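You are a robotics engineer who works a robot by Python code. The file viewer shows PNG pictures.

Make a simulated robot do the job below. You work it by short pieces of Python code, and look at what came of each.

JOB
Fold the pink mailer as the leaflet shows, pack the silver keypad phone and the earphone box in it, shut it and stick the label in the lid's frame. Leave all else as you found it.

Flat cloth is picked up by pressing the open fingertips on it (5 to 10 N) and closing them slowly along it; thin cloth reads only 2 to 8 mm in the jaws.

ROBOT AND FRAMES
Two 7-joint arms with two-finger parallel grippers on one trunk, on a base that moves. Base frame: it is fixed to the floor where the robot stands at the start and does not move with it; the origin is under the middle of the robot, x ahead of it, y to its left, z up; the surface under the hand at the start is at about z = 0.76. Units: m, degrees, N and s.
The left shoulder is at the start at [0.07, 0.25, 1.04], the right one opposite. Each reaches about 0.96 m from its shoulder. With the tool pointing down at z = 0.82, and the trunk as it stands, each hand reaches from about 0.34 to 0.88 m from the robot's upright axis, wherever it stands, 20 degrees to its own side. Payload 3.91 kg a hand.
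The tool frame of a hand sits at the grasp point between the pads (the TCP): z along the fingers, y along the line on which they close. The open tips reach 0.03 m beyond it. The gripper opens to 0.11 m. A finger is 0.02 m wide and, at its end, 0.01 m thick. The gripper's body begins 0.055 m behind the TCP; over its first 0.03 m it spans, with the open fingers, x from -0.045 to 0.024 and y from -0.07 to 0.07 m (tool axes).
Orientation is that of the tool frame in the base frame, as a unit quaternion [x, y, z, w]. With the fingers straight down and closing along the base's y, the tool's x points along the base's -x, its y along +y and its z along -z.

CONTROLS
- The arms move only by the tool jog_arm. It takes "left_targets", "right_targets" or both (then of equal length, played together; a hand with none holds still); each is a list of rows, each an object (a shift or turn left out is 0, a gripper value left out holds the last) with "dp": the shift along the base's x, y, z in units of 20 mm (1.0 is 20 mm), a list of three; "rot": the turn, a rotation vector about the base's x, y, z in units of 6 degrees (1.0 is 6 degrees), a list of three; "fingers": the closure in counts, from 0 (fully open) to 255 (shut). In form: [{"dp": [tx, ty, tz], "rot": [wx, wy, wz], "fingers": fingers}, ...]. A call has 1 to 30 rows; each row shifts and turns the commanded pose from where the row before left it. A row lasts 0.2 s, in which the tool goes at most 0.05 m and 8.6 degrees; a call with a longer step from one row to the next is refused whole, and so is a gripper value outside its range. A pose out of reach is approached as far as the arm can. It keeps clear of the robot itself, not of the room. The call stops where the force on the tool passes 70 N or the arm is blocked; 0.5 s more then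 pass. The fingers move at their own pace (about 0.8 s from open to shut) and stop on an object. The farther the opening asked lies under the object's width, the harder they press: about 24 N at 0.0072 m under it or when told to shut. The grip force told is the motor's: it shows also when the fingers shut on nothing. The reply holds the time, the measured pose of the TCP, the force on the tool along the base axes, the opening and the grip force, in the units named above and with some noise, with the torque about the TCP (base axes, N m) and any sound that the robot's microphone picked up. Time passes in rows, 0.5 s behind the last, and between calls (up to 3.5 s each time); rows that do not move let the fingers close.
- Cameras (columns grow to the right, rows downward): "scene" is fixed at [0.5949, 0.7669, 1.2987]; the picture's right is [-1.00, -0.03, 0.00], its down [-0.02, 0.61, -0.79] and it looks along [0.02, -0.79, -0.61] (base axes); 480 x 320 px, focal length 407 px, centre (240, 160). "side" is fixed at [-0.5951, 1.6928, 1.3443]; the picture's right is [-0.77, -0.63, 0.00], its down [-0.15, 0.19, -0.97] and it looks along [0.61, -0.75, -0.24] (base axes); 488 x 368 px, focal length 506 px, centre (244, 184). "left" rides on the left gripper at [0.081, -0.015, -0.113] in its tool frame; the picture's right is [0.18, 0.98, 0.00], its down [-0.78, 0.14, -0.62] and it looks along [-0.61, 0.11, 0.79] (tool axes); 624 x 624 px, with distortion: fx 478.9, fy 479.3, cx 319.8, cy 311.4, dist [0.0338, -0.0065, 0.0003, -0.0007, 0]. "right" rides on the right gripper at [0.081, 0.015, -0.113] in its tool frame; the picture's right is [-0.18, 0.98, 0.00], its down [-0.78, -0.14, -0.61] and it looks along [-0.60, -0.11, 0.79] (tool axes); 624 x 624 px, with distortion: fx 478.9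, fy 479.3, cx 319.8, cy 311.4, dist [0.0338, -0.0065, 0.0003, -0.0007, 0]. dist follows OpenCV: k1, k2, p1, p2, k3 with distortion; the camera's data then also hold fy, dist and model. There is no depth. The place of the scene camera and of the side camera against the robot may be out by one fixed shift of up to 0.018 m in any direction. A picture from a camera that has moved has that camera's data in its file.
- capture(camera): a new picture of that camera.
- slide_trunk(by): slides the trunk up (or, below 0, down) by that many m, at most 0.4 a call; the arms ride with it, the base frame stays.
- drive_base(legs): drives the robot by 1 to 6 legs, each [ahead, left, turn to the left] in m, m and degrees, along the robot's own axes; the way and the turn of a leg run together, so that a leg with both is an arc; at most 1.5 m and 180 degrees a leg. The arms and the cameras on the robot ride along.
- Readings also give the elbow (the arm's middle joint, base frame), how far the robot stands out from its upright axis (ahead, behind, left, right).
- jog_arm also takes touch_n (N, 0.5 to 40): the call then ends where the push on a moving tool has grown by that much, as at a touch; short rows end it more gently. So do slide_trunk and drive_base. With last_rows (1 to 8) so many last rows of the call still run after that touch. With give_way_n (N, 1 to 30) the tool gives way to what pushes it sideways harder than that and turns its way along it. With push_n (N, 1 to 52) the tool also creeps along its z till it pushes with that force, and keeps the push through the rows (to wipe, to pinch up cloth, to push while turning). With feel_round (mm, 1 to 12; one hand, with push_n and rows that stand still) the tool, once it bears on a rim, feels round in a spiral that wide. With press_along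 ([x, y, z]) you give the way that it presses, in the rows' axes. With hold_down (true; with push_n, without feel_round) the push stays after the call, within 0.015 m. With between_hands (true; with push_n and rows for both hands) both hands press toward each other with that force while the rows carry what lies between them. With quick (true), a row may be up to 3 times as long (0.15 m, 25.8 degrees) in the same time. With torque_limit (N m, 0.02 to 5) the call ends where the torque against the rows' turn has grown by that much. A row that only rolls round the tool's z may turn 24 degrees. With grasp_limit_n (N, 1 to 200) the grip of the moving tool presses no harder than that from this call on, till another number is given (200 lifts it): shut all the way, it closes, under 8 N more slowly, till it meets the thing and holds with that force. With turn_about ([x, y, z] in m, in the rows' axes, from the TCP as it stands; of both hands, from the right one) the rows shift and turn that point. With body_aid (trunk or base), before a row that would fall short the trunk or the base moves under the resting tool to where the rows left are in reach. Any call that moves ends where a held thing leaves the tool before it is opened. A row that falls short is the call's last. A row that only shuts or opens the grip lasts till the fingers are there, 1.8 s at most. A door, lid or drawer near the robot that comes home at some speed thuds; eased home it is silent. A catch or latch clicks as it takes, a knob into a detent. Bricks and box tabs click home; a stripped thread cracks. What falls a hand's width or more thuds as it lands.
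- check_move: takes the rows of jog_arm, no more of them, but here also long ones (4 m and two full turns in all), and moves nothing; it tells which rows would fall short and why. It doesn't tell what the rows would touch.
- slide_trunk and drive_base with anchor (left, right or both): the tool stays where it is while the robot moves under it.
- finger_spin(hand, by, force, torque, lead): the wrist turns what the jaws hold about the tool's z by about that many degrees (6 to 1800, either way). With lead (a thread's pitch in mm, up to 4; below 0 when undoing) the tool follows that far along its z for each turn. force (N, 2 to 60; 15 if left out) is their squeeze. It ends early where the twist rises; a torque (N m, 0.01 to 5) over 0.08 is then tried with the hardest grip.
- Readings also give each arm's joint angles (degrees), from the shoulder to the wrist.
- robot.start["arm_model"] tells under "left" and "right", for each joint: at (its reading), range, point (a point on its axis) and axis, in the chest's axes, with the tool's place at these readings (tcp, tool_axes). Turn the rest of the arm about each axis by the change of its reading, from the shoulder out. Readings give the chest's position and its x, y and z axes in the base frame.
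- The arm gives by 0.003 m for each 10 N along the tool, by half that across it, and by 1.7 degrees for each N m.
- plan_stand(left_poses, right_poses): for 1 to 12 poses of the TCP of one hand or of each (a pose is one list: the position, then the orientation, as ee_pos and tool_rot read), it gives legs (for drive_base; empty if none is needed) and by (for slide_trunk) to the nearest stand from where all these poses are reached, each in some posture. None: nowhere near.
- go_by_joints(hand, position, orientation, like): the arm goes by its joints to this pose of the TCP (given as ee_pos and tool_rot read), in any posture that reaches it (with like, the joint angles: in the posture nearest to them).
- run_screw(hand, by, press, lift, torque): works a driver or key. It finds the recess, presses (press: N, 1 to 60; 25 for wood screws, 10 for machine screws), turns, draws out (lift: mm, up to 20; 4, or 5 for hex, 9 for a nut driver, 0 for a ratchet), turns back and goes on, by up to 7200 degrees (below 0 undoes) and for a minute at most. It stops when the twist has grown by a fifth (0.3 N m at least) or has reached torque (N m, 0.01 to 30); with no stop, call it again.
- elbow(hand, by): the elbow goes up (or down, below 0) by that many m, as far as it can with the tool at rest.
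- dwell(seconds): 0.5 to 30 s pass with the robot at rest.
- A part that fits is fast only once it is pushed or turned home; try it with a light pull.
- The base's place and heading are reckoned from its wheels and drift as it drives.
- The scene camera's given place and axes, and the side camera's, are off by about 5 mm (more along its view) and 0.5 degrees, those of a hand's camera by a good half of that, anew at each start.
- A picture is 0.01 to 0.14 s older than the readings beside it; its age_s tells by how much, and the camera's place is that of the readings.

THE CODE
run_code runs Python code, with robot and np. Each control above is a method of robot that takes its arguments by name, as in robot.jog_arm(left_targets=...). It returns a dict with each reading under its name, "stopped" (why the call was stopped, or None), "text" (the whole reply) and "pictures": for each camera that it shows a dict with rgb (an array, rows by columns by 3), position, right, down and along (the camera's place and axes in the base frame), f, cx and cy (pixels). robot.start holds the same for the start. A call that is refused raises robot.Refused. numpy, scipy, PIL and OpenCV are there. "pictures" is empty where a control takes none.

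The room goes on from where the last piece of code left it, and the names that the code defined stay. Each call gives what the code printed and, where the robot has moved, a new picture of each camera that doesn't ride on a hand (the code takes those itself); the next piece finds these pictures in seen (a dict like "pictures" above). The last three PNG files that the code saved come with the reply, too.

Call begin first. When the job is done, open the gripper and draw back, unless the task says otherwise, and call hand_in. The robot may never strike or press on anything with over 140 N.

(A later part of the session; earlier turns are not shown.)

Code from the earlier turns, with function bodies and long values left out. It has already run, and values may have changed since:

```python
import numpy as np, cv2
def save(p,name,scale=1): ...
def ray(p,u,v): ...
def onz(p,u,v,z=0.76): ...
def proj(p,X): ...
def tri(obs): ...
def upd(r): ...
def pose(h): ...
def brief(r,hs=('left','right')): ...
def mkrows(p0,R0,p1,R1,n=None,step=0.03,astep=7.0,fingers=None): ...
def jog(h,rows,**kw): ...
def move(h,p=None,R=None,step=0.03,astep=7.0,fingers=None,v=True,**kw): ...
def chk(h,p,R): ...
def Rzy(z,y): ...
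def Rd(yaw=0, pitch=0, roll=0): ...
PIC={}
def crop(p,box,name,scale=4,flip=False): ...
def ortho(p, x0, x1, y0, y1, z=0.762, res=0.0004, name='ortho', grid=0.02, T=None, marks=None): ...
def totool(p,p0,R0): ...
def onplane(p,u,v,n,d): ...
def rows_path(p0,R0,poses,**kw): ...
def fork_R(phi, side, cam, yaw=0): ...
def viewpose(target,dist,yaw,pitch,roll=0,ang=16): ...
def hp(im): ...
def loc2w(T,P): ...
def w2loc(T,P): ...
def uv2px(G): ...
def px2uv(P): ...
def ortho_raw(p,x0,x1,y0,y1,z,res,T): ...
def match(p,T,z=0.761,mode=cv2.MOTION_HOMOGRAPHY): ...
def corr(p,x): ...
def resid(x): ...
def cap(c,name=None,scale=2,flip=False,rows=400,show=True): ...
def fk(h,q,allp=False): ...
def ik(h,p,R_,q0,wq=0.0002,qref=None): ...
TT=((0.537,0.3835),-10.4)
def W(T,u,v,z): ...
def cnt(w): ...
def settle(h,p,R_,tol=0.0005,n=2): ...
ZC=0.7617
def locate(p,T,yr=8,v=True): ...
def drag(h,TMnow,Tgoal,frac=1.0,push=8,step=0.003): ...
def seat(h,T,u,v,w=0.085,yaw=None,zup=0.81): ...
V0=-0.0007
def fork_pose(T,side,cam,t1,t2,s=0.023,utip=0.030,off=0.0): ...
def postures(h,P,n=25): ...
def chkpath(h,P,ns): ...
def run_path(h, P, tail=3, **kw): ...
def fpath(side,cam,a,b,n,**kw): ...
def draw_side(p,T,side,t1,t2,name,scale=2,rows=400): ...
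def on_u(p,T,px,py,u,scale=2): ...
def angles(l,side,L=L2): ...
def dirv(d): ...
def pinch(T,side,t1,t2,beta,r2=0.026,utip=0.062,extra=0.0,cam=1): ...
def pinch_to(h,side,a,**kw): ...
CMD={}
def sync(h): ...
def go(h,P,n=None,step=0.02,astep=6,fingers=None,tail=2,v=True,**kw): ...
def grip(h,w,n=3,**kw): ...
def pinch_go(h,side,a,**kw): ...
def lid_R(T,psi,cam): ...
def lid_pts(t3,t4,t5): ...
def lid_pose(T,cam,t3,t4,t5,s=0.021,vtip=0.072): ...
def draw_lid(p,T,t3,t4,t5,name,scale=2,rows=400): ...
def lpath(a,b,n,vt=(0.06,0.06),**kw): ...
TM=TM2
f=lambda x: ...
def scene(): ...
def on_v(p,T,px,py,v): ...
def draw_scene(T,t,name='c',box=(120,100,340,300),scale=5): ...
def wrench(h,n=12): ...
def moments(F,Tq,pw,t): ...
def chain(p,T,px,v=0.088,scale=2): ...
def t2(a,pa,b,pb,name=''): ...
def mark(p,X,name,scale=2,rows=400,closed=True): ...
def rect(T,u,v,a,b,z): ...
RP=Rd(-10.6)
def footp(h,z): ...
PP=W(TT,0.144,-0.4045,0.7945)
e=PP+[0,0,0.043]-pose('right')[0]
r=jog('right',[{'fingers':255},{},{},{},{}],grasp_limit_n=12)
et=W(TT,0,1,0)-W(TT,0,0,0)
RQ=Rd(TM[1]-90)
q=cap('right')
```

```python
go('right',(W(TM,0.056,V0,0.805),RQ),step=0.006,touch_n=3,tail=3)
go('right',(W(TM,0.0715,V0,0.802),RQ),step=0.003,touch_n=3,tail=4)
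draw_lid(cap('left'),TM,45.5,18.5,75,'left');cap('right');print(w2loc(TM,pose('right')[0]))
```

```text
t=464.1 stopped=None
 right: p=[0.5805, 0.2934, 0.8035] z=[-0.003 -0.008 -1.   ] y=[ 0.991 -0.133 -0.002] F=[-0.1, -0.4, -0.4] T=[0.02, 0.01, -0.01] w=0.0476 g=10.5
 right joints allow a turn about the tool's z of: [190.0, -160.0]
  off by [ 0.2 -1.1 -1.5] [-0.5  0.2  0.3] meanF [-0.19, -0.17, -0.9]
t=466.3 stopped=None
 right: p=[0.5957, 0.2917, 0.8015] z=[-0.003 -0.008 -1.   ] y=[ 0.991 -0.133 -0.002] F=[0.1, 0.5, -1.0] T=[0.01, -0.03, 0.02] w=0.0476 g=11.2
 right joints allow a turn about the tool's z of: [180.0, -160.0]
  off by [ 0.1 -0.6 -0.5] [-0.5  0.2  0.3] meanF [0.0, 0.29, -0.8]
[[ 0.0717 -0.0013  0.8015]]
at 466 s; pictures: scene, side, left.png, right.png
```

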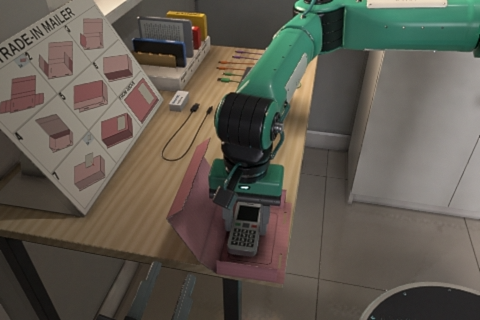

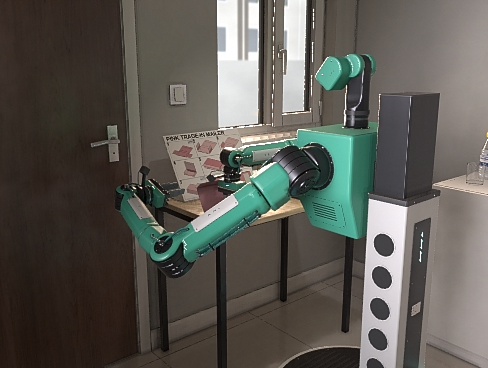

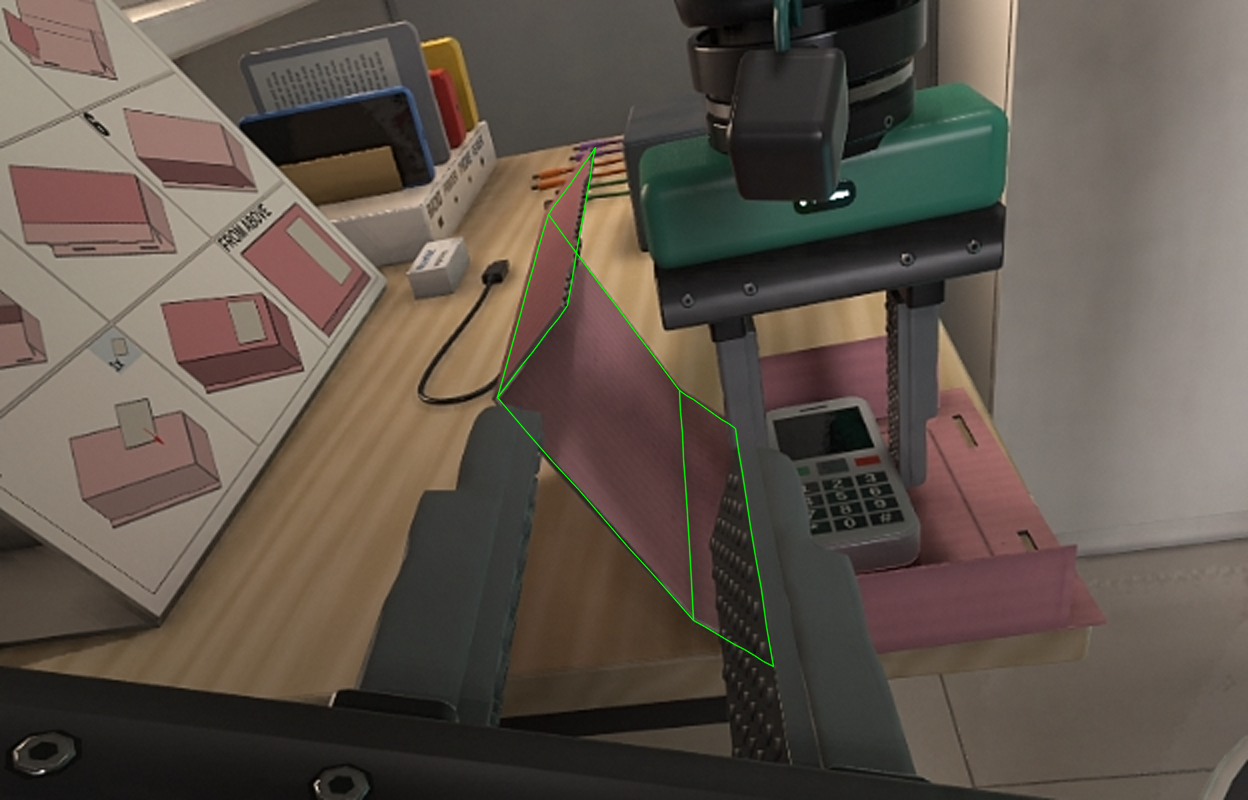

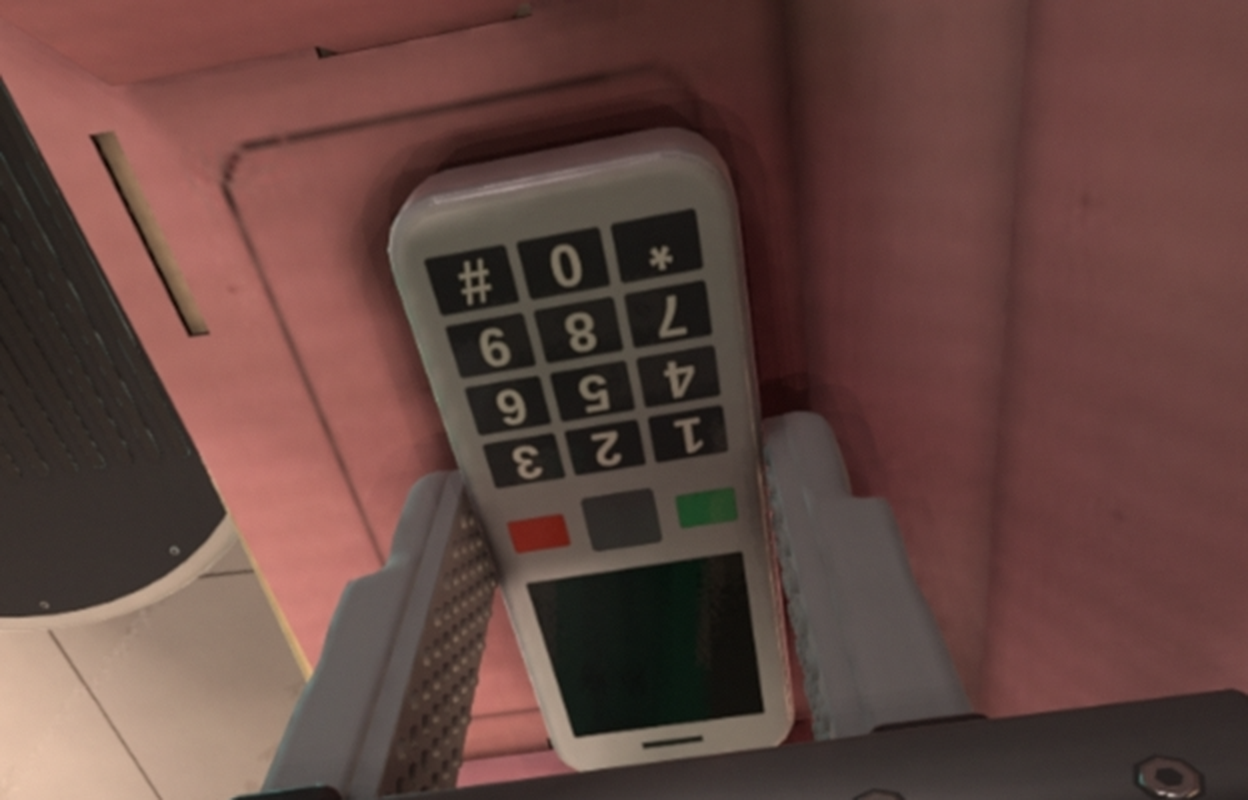

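```python
go('right',(W(TM,0.073,V0,0.802),RQ),n=1,v=False)
r=go('right',(W(TM,0.073,V0,0.791),RQ),step=0.001,touch_n=2.5,tail=0)
assert r['stopped']
grip('right',0.054)
sync('right')
go('right',(CMD['right'][0]+[0,0,0.018],None),step=0.004,v=False)
go('right',(W(TM,0.045,V0,0.86),None),step=0.01,tail=3)
cap('right');cap('left');
```

```text
t=469.0 stopped=stopped in row 7 (right hand): the force on the tool changed by as much as was asked; the commanded pose now lies on the row's line, as far along as the tool got
 right: p=[0.5968, 0.2914, 0.7969] z=[-0.005 -0.004 -1.   ] y=[ 0.991 -0.134 -0.004] F=[0.8, 0.7, 0.8] T=[0.07, -0.01, 0.0] w=0.0476 g=10.6
 right joints allow a turn about the tool's z of: [190.0, -160.0] | stopped in row 7 (right hand): the force on the tool changed by as much as was asked; the commanded pose now lies on the row's line, as far along as the tool got
  off by [-0.3 -0.7  5.9] [-0.2  0.3  0.2] meanF None
t=469.9 stopped=None
 right: p=[0.5969, 0.2909, 0.7969] z=[-0.003 -0.005 -1.   ] y=[ 0.991 -0.134 -0.002] F=[-0.7, -0.2, 0.8] T=[0.02, -0.01, 0.02] w=0.0536 g=0.0
 right joints allow a turn about the tool's z of: [190.0, -160.0]
t=473.8 stopped=None
 right: p=[0.5698, 0.2966, 0.8586] z=[-0.003 -0.005 -1.   ] y=[ 0.991 -0.134 -0.002] F=[-0.7, 0.4, -0.3] T=[-0.01, -0.01, 0.0] w=0.0536 g=0.0
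 right joints allow a turn about the tool's z of: [180.0, -160.0]
  off by [ 0.4  0.6 -1.4] [0. 0. 0.] meanF [-0.24, 0.03, 0.12]
at 474 s; pictures: scene, side, right.png, left.png
```

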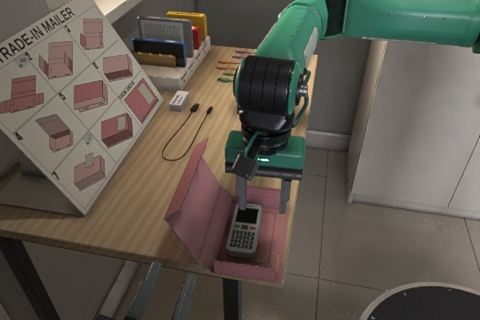

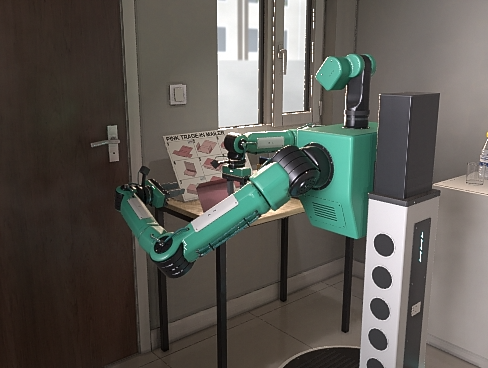

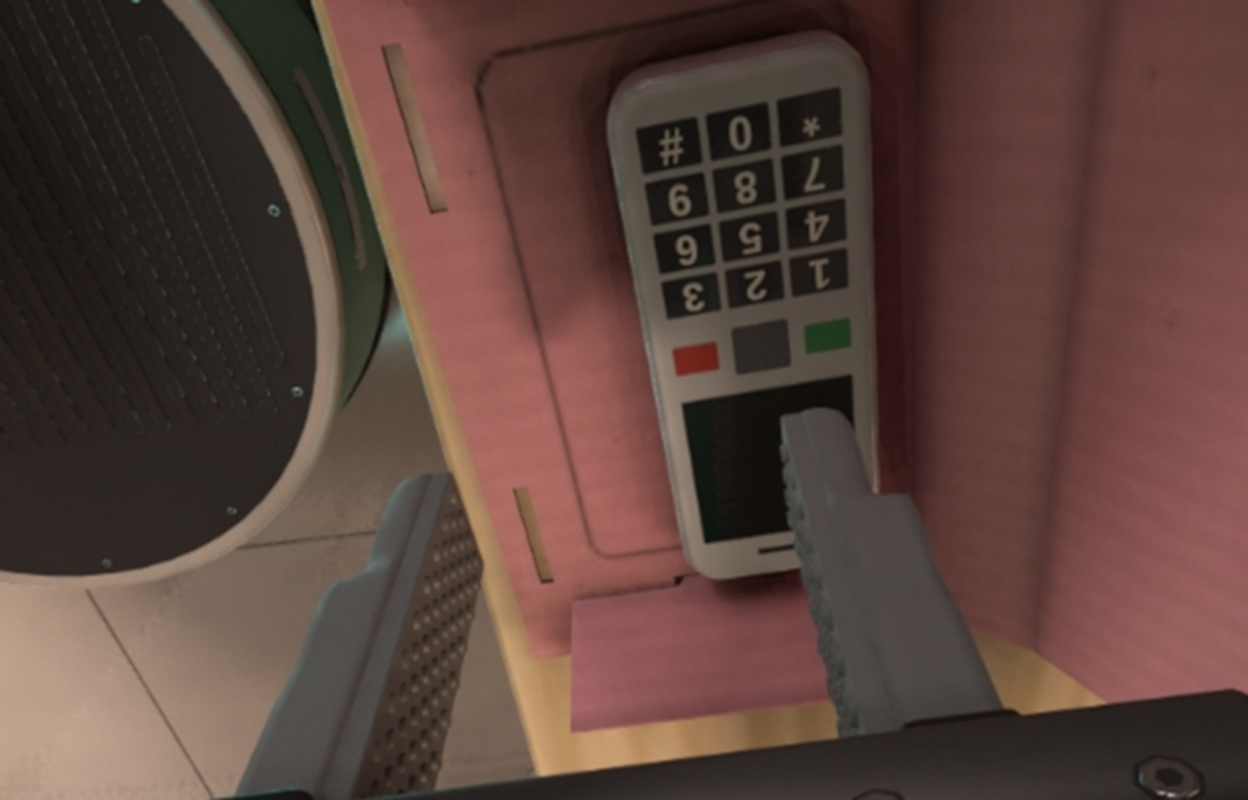

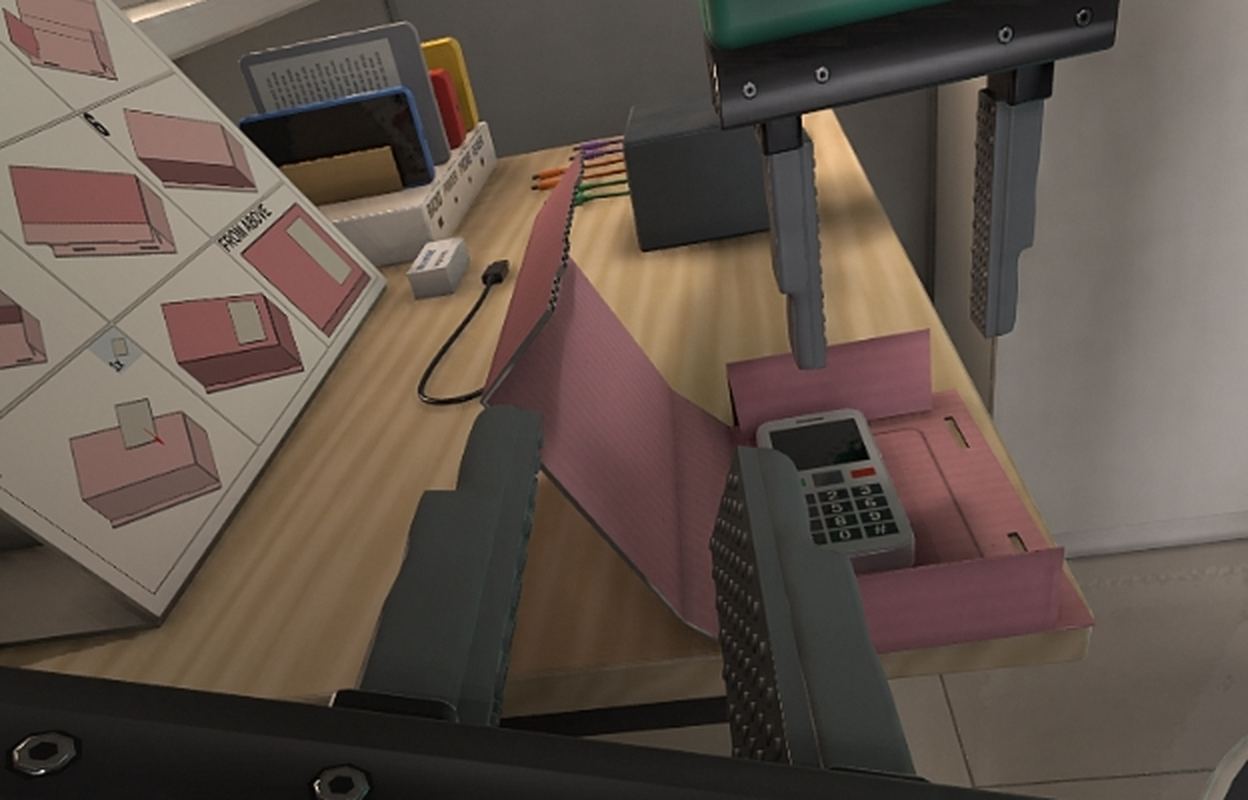

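```python
p,R_=viewpose(W(TM,0.03,0,0.76),0.25,TM[1],4)
go('right',[(W(TM,0.02,V0,0.89),Rd(-60)),(p,R_)],fingers=0,tail=4)
TM=locate(cap('right'),TM,yr=3)
ortho(PIC['right'],-0.02,0.12,-0.11,0.11,z=ZC,res=0.0002,T=TM,grid=0.01,name='o1')
ortho(PIC['right'],-0.02,0.12,-0.11,0.11,z=0.7772,res=0.0002,T=TM,grid=0.01,name='o2');
```

```text
t=477.9 stopped=None
 right: p=[0.5386, 0.3023, 0.8785] z=[ 0.065 -0.009 -0.998] y=[0.146 0.989 0.001] F=[-0.1, 0.1, -0.5] T=[-0.03, 0.03, 0.01] w=0.1102 g=0.0
 right joints allow a turn about the tool's z of: [260.0, -80.0]
  off by [ 0.8  1.2 -1. ] [ 0.1  0.2 -0.4] meanF [-0.08, 0.36, -0.03]
mailer [0.5283 0.304 ] -8.09 table frame [ 0.0058 -0.0797] score 0.35 0.48
at 478 s; pictures: scene, side, right.png, o1.png, o2.png
```

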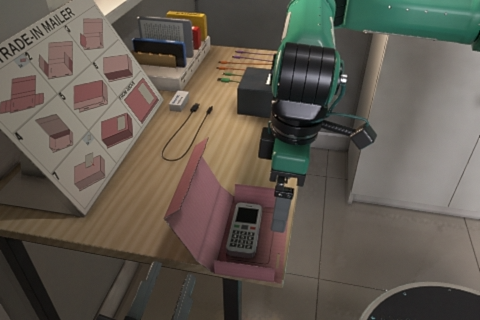

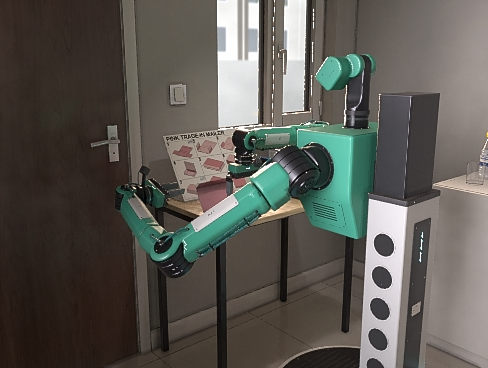

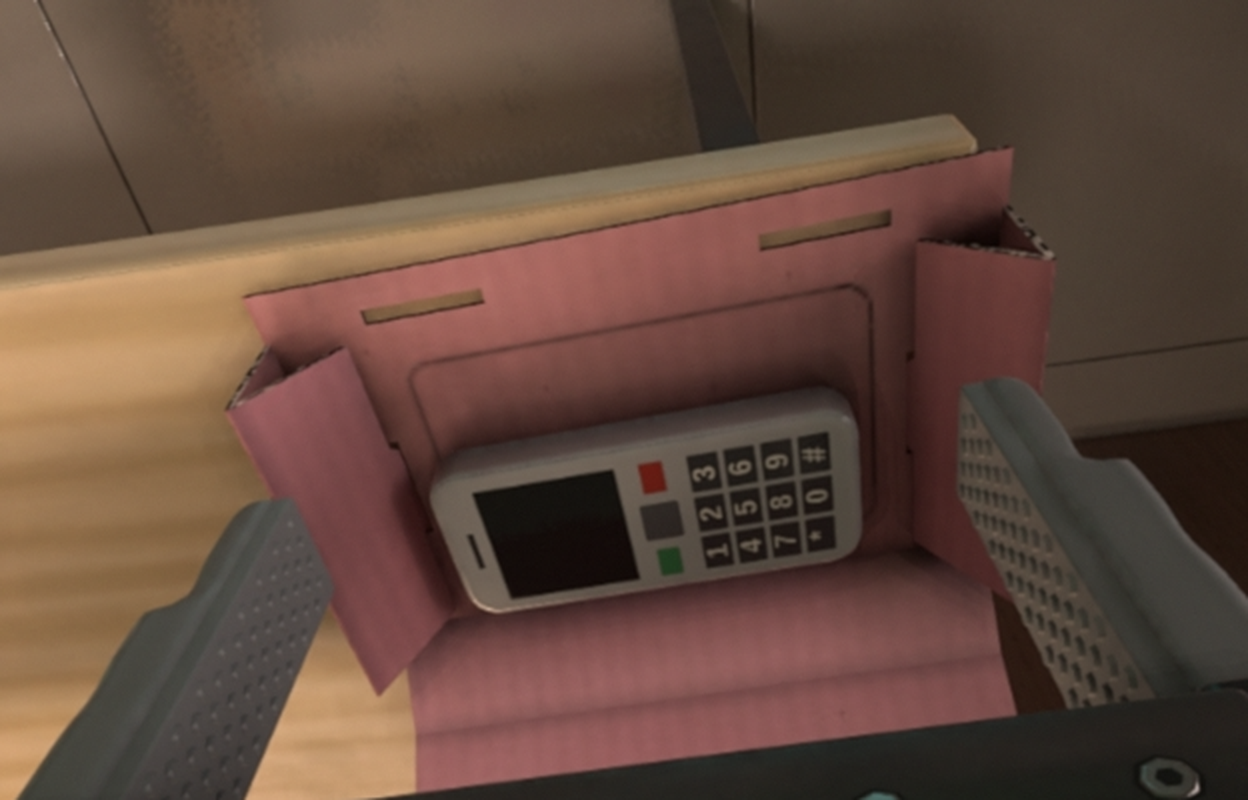

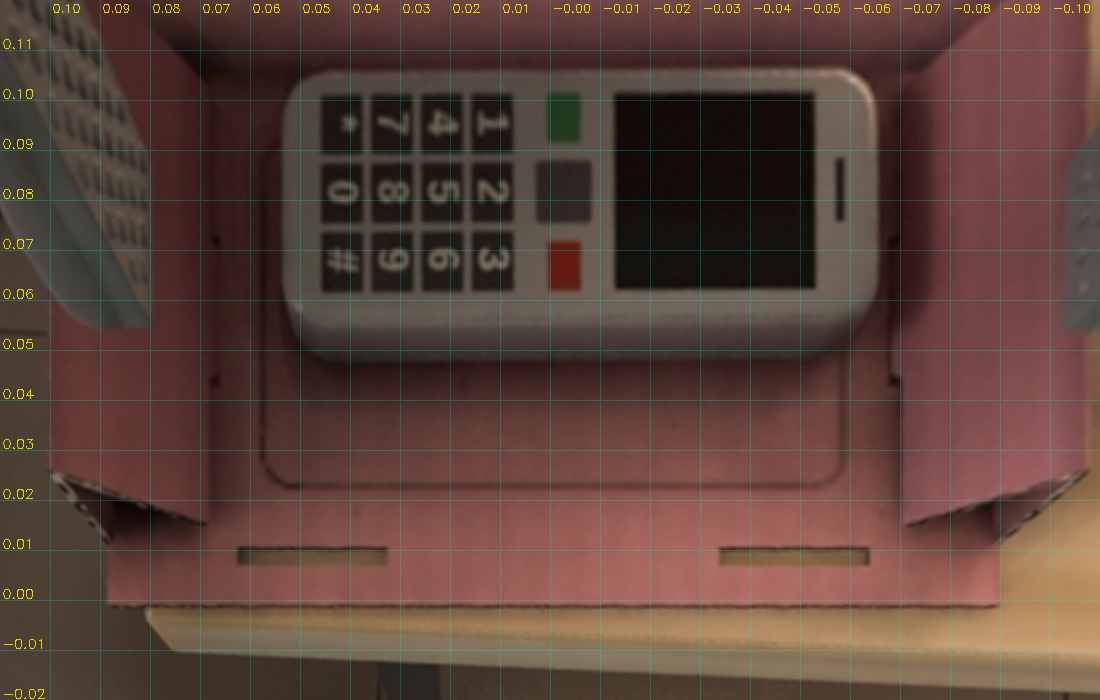

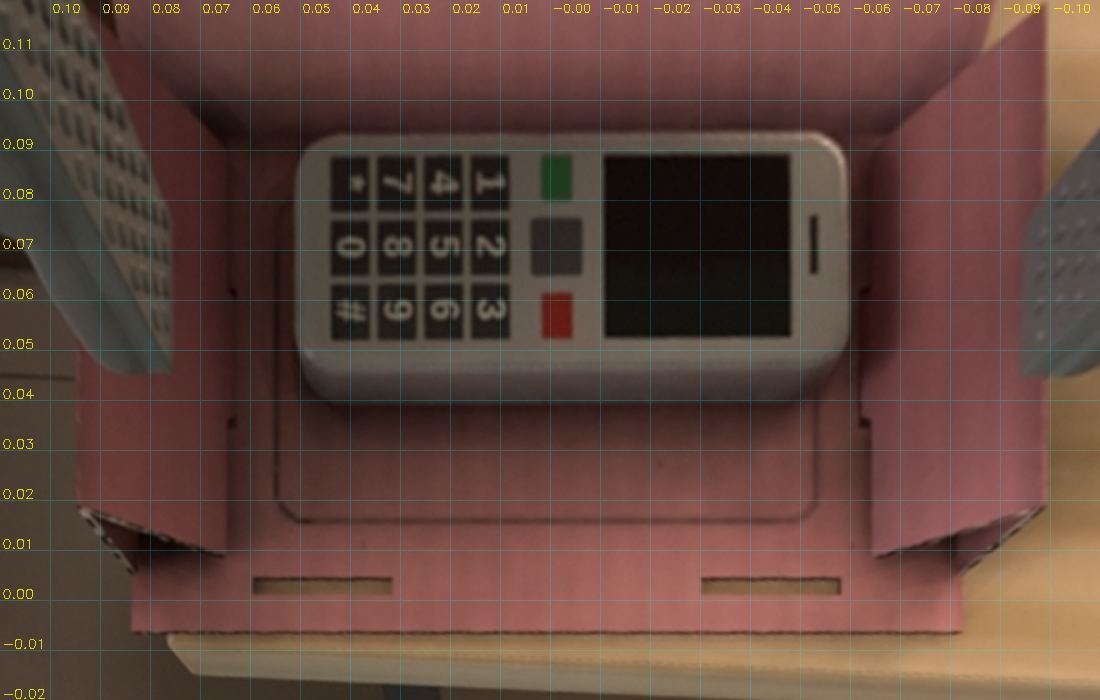

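```python
EC=(0.325,-0.4714);RE=Rd(-10.4-0.5);PE=W(TT,*EC,0.7950)
chkpath('right',[(W(TT,0.05,-0.28,0.93),RE),(PE+[0,0,0.12],RE),(PE,RE)],[4,6,4])
go('right',[(W(TT,0.02,-0.28,0.93),RE),(PE+[0,0,0.12],RE)],fingers=cnt(0.084),v=False,step=0.025)
sync('right')
go('right',(PE+[0,0,0.035],RE),step=0.01,tail=4)
mark(cap('right'),[rect(TT,*EC,0.030,0.0695,0.778)]+footp('right',0.778),'right')
```

```text
14 every row is in reach
t=486.4 stopped=None
 right: p=[0.7726, -0.1398, 0.8297] z=[-0.002  0.002 -1.   ] y=[0.191 0.982 0.002] F=[-0.3, 0.1, 0.2] T=[-0.02, 0.03, 0.04] w=0.0841 g=0.0
 right joints allow a turn about the tool's z of: [330.0, -10.0]
  off by [ 1.  -1.  -0.3] [ 0.1  0.1 -0.1] meanF [-0.08, 0.0, -0.03]
at 486 s; pictures: scene, side, right.png
```

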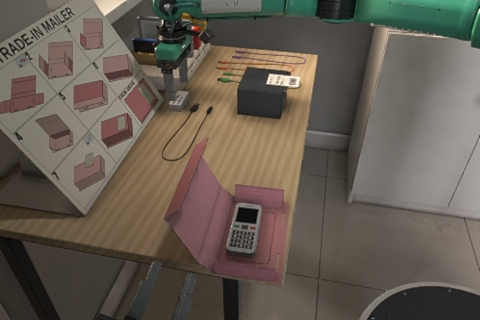

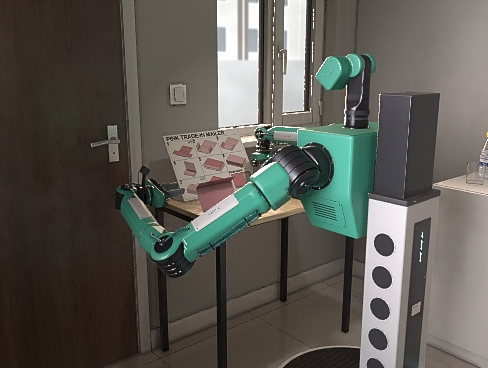

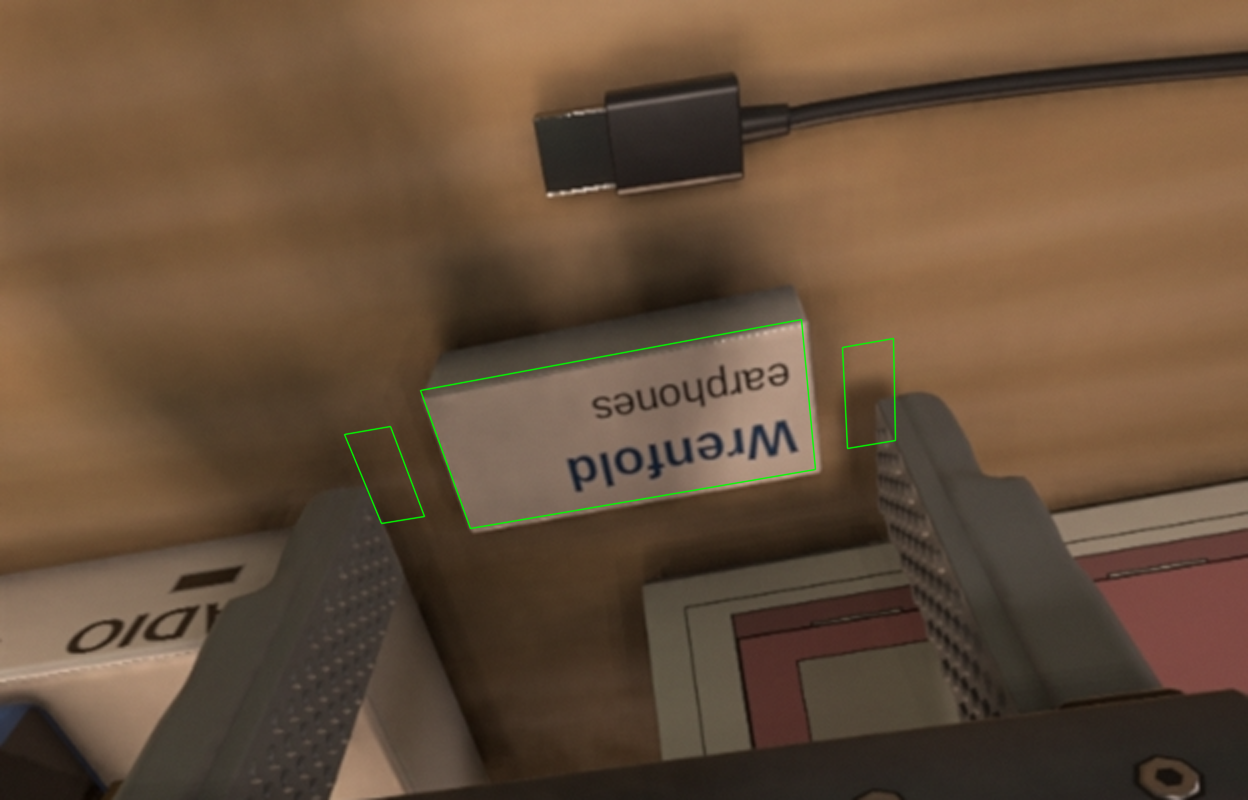

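```python
r=go('right',(PE+[0,0.001,0],RE),step=0.004,tail=3,touch_n=4)
cap('right','a')
if not r['stopped']:
    r=jog('right',[{'fingers':255},{},{},{},{}],grasp_limit_n=8);brief(r,['right'])
    go('right',(CMD['right'][0]+[0,0,0.015],None),step=0.004,v=False)
    go('right',(CMD['right'][0]+[-0.02,0.005,0.06],None),step=0.012,tail=4)
q=cap('right')
```

```text
t=489.0 stopped=None
 right: p=[0.7709, -0.1379, 0.7946] z=[-0.004  0.002 -1.   ] y=[0.191 0.982 0.002] F=[-0.2, 0.0, 0.2] T=[0.02, 0.03, -0.01] w=0.0841 g=0.0
 right joints allow a turn about the tool's z of: [330.0, -10.0]
  off by [-0.7 -0.1 -0.4] [ 0.1  0.2 -0.1] meanF [-0.4, 0.13, -0.03]
t=491.6 stopped=None
 right: p=[0.7708, -0.1379, 0.7947] z=[-0.004  0.    -1.   ] y=[ 0.191  0.982 -0.   ] F=[-0.2, -0.7, 1.2] T=[0.0, 0.03, -0.03] w=0.0694 g=7.0
 right joints allow a turn about the tool's z of: [330.0, -10.0]
t=495.0 stopped=None
 right: p=[0.7507, -0.1312, 0.8696] z=[-0.004  0.    -1.   ] y=[ 0.191  0.982 -0.   ] F=[0.2, -0.8, -0.1] T=[0.02, 0.05, -0.03] w=0.0694 g=6.7
 right joints allow a turn about the tool's z of: [330.0, -10.0]
  off by [-0.9  1.6 -0.4] [ 0.   0.2 -0.1] meanF [-0.03, -0.03, -0.46]
at 495 s; pictures: scene, side, a.png, right.png
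```

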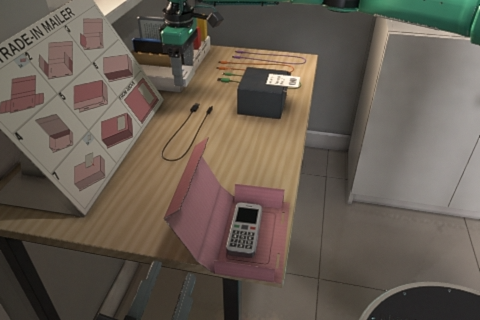

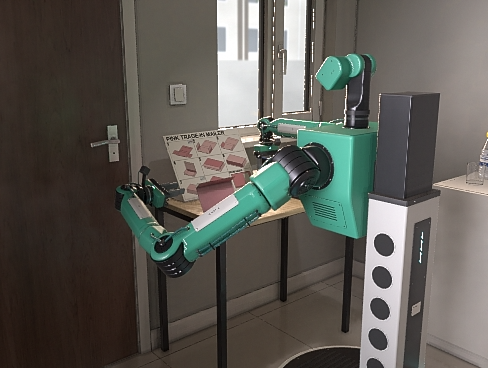

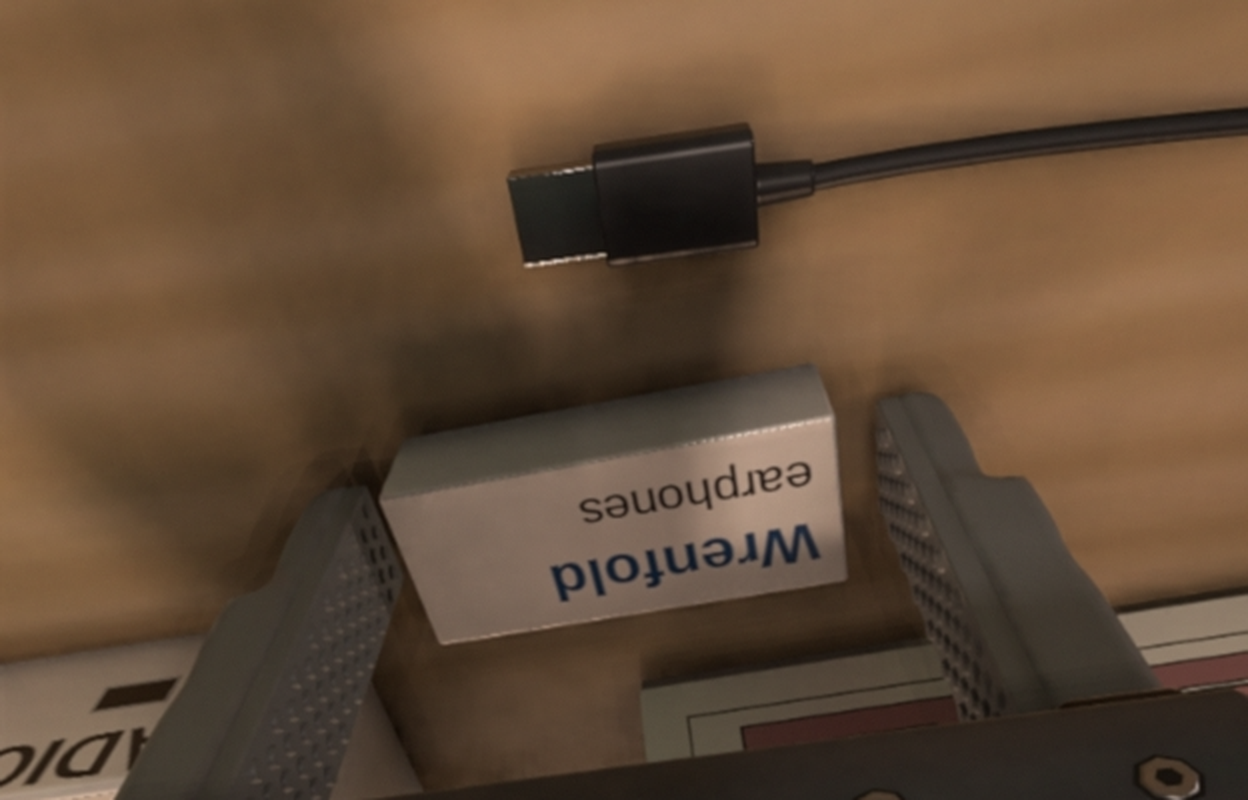

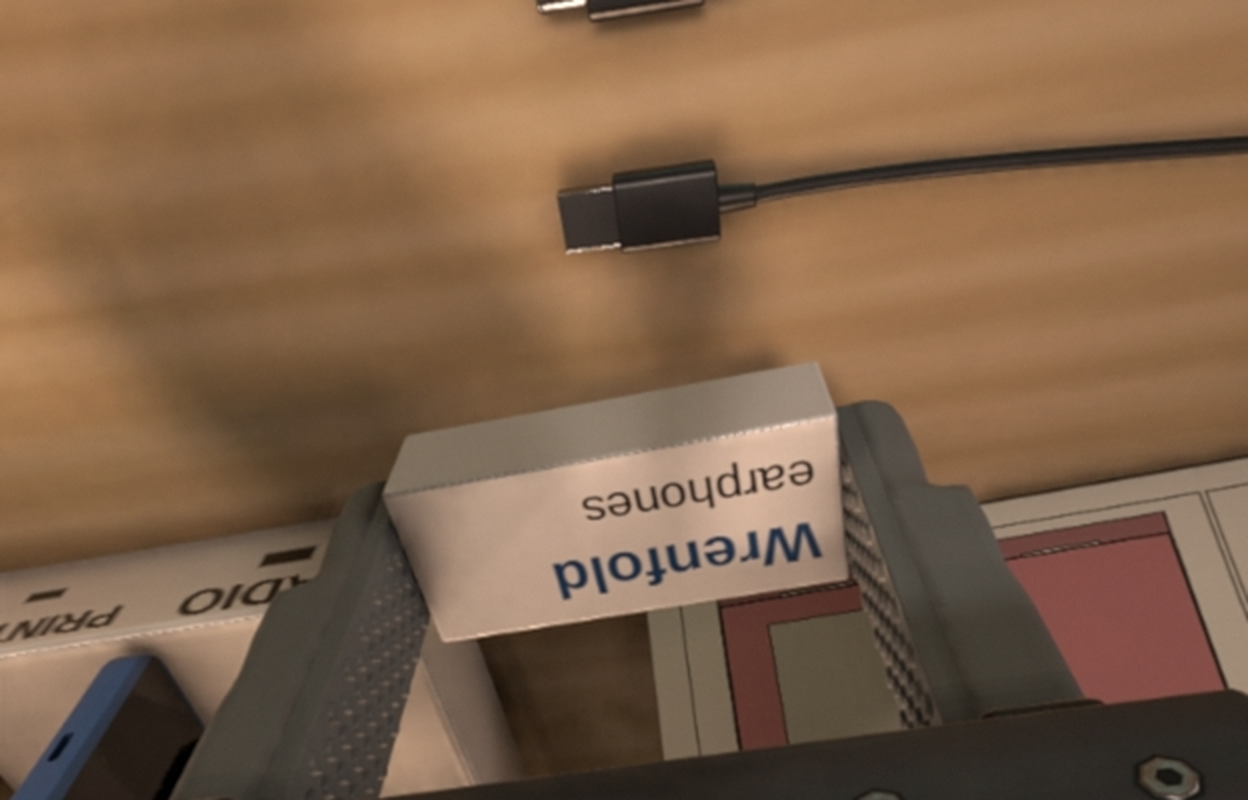

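```python
p,R_=pose('right');qt=totool(q,p,R_)
C=np.array([onplane(qt,a/2-0.25,b/2-0.25,[0,0,1],0.0167) for a,b in((385,494),(836,412),(848,578),(443,641))]);print(C,C.mean(0))
dx=C.mean(0)[0]   # tool +x is -u
RQ=Rd(TM[1])
go('right',[(W(TT,0.22,-0.36,0.90),RE),(W(TT,0.04,-0.28,0.89),RQ),(W(TM,0.025,V0,0.87),RQ)],step=0.02,v=False)
sync('right')
go('right',(W(TM,0.026+dx,V0,0.822),RQ),step=0.008,tail=4)
TM2=locate(cap('right'),TM,yr=2);cap('left');print(w2loc(TM,pose('right')[0]))
```

```text
[[ 0.0111 -0.0351  0.0167]
 [ 0.0124  0.0346  0.0167]
 [-0.0179  0.0349  0.0167]
 [-0.0187 -0.0352  0.0167]] [-0.0033 -0.0002  0.0167]
t=504.3 stopped=None
 right: p=[0.5511, 0.3004, 0.8226] z=[-0.002  0.002 -1.   ] y=[0.142 0.99  0.002] F=[-0.3, 1.1, -0.7] T=[0.01, -0.05, 0.01] w=0.0694 g=6.6
 right joints allow a turn about the tool's z of: [270.0, -70.0]
  off by [0.4 0.3 0.6] [ 0.1  0.1 -0. ] meanF [0.15, 0.51, 0.02]
mailer [0.5282 0.3034] -8.07 table frame [ 0.0058 -0.0804] score 0.18 0.37
[[ 0.0231 -0.0004  0.8226]]
at 504 s; pictures: scene, side, right.png, left.png
```

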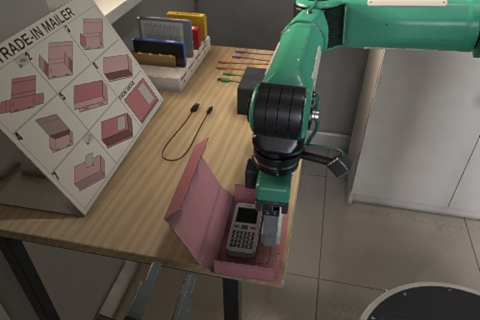

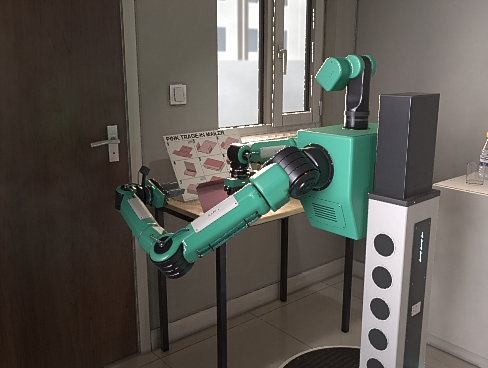

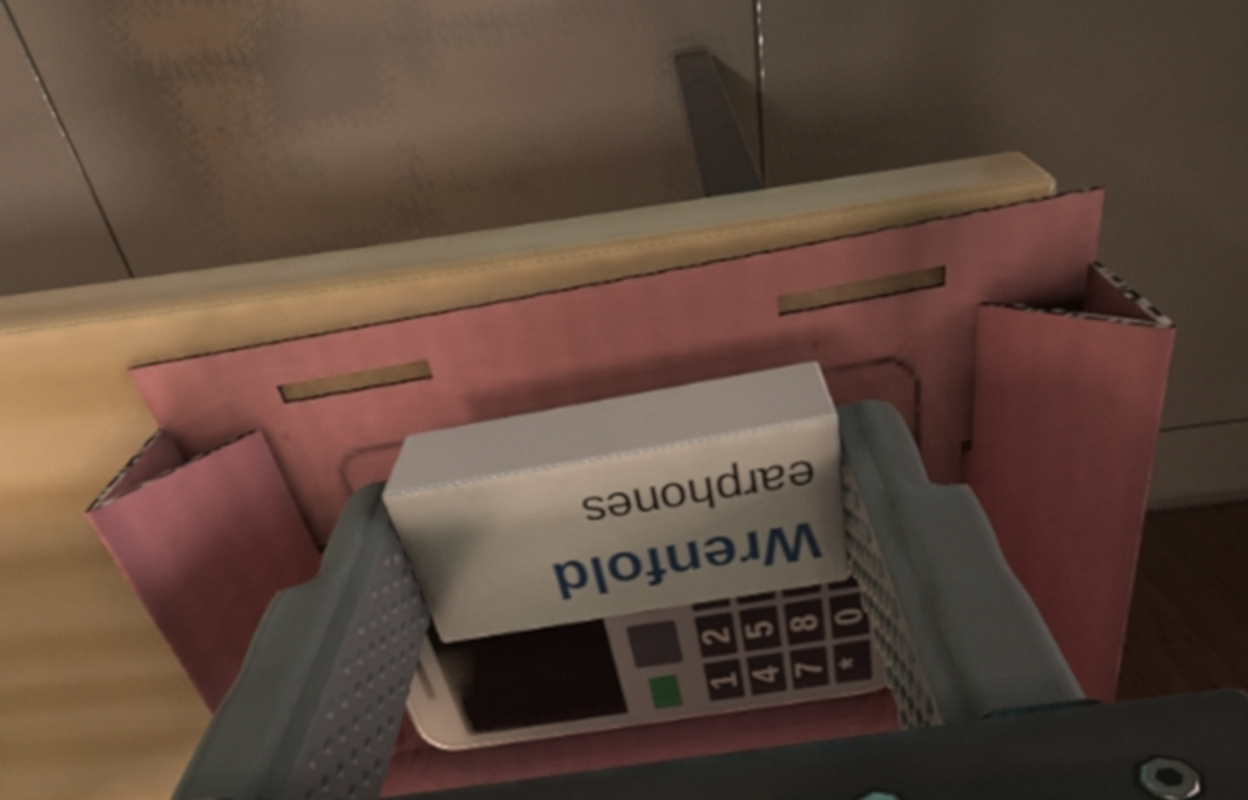

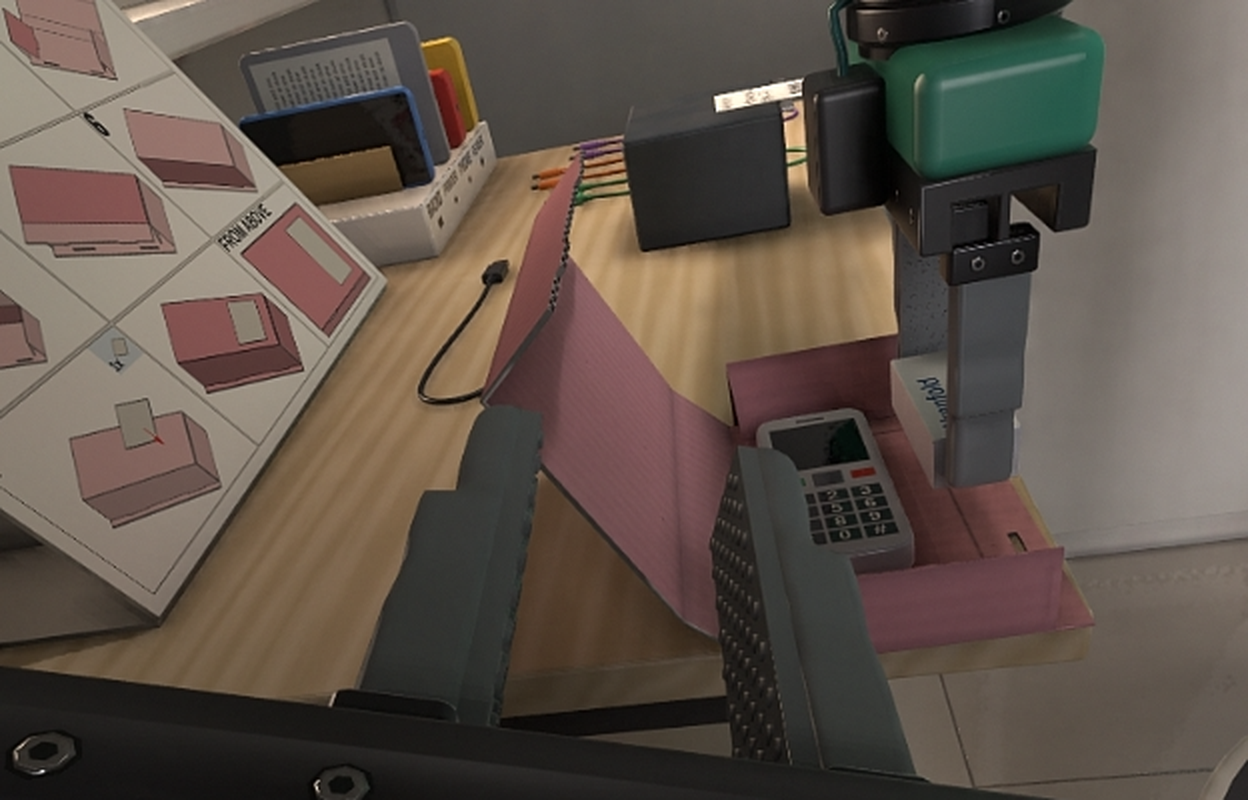

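```python
go('right',(W(TM,0.023,V0,0.7995),RQ),step=0.003,tail=3,touch_n=2.5)
go('right',(W(TM,0.0285,V0,0.7990),RQ),step=0.0015,tail=3,touch_n=2.5)
print(w2loc(TM,pose('right')[0]));cap('left','a')
r=go('right',(W(TM,0.0285,V0,0.790),RQ),step=0.001,touch_n=2.5,tail=0)
assert r['stopped']
grip('right',0.082)
sync('right')
go('right',(CMD['right'][0]+[0,0,0.025],None),step=0.005,v=False)
p,R_=viewpose(W(TM,0.03,0,0.76),0.25,TM[1],0)
go('right',(p,R_),step=0.012,tail=4,fingers=0)
TM=locate(cap('right'),TM,yr=2)
ortho(PIC['right'],-0.02,0.12,-0.11,0.11,z=0.7795,res=0.0002,T=TM,grid=0.01,name='o2');
```

```text
t=506.7 stopped=None
 right: p=[0.5526, 0.2999, 0.8] z=[-0.002  0.002 -1.   ] y=[0.142 0.99  0.002] F=[-0.3, 0.0, -0.2] T=[0.01, 0.0, 0.01] w=0.0694 g=7.4
 right joints allow a turn about the tool's z of: [270.0, -70.0]
  off by [ 1.6 -0.2  0.5] [ 0.1  0.1 -0. ] meanF [0.2, 0.15, -0.08]
t=508.3 stopped=None
 right: p=[0.5582, 0.2998, 0.7997] z=[-0.002  0.002 -1.   ] y=[0.142 0.99  0.002] F=[0.0, 0.6, -0.9] T=[0.0, 0.02, 0.04] w=0.0694 g=6.8
 right joints allow a turn about the tool's z of: [270.0, -70.0]
  off by [1.8 0.5 0.7] [ 0.1  0.1 -0. ] meanF [0.0, -0.03, -0.07]
[[0.0302 0.     0.7997]]
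t=509.8 stopped=stopped in row 5 (right hand): the force on the tool changed by as much as was asked; the commanded pose now lies on the row's line, as far along as the tool got
 right: p=[0.5581, 0.2988, 0.7972] z=[-0.002  0.002 -1.   ] y=[0.142 0.99  0.002] F=[-0.5, 0.1, -1.3] T=[0.0, 0.01, -0.01] w=0.0694 g=7.0
 right joints allow a turn about the tool's z of: [270.0, -70.0] | stopped in row 5 (right hand): the force on the tool changed by as much as was asked; the commanded pose now lies on the row's line, as far along as the tool got
  off by [ 1.7 -0.5  7.2] [ 0.1  0.1 -0. ] meanF None
t=510.9 stopped=None
 right: p=[0.5581, 0.2991, 0.7973] z=[-0.004  0.002 -1.   ] y=[0.142 0.99  0.002] F=[-0.4, 0.6, -0.2] T=[0.0, -0.02, -0.03] w=0.0822 g=0.1
 right joints allow a turn about the tool's z of: [270.0, -70.0]
t=515.1 stopped=None
 right: p=[0.5494, 0.3029, 0.8806] z=[ 0.004  0.004 -1.   ] y=[0.14  0.99  0.004] F=[0.3, 0.6, 0.0] T=[-0.01, 0.01, 0.04] w=0.1099 g=0.1
 right joints allow a turn about the tool's z of: [260.0, -70.0]
  off by [-0.1  1.9  0.2] [ 0.2 -0.2  0.1] meanF [0.07, 0.24, -0.1]
mailer [0.5283 0.3033] -8.08 table frame [ 0.0059 -0.0804] score 0.27 0.38
at 515 s; pictures: scene, side, a.png, right.png, o2.png
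```

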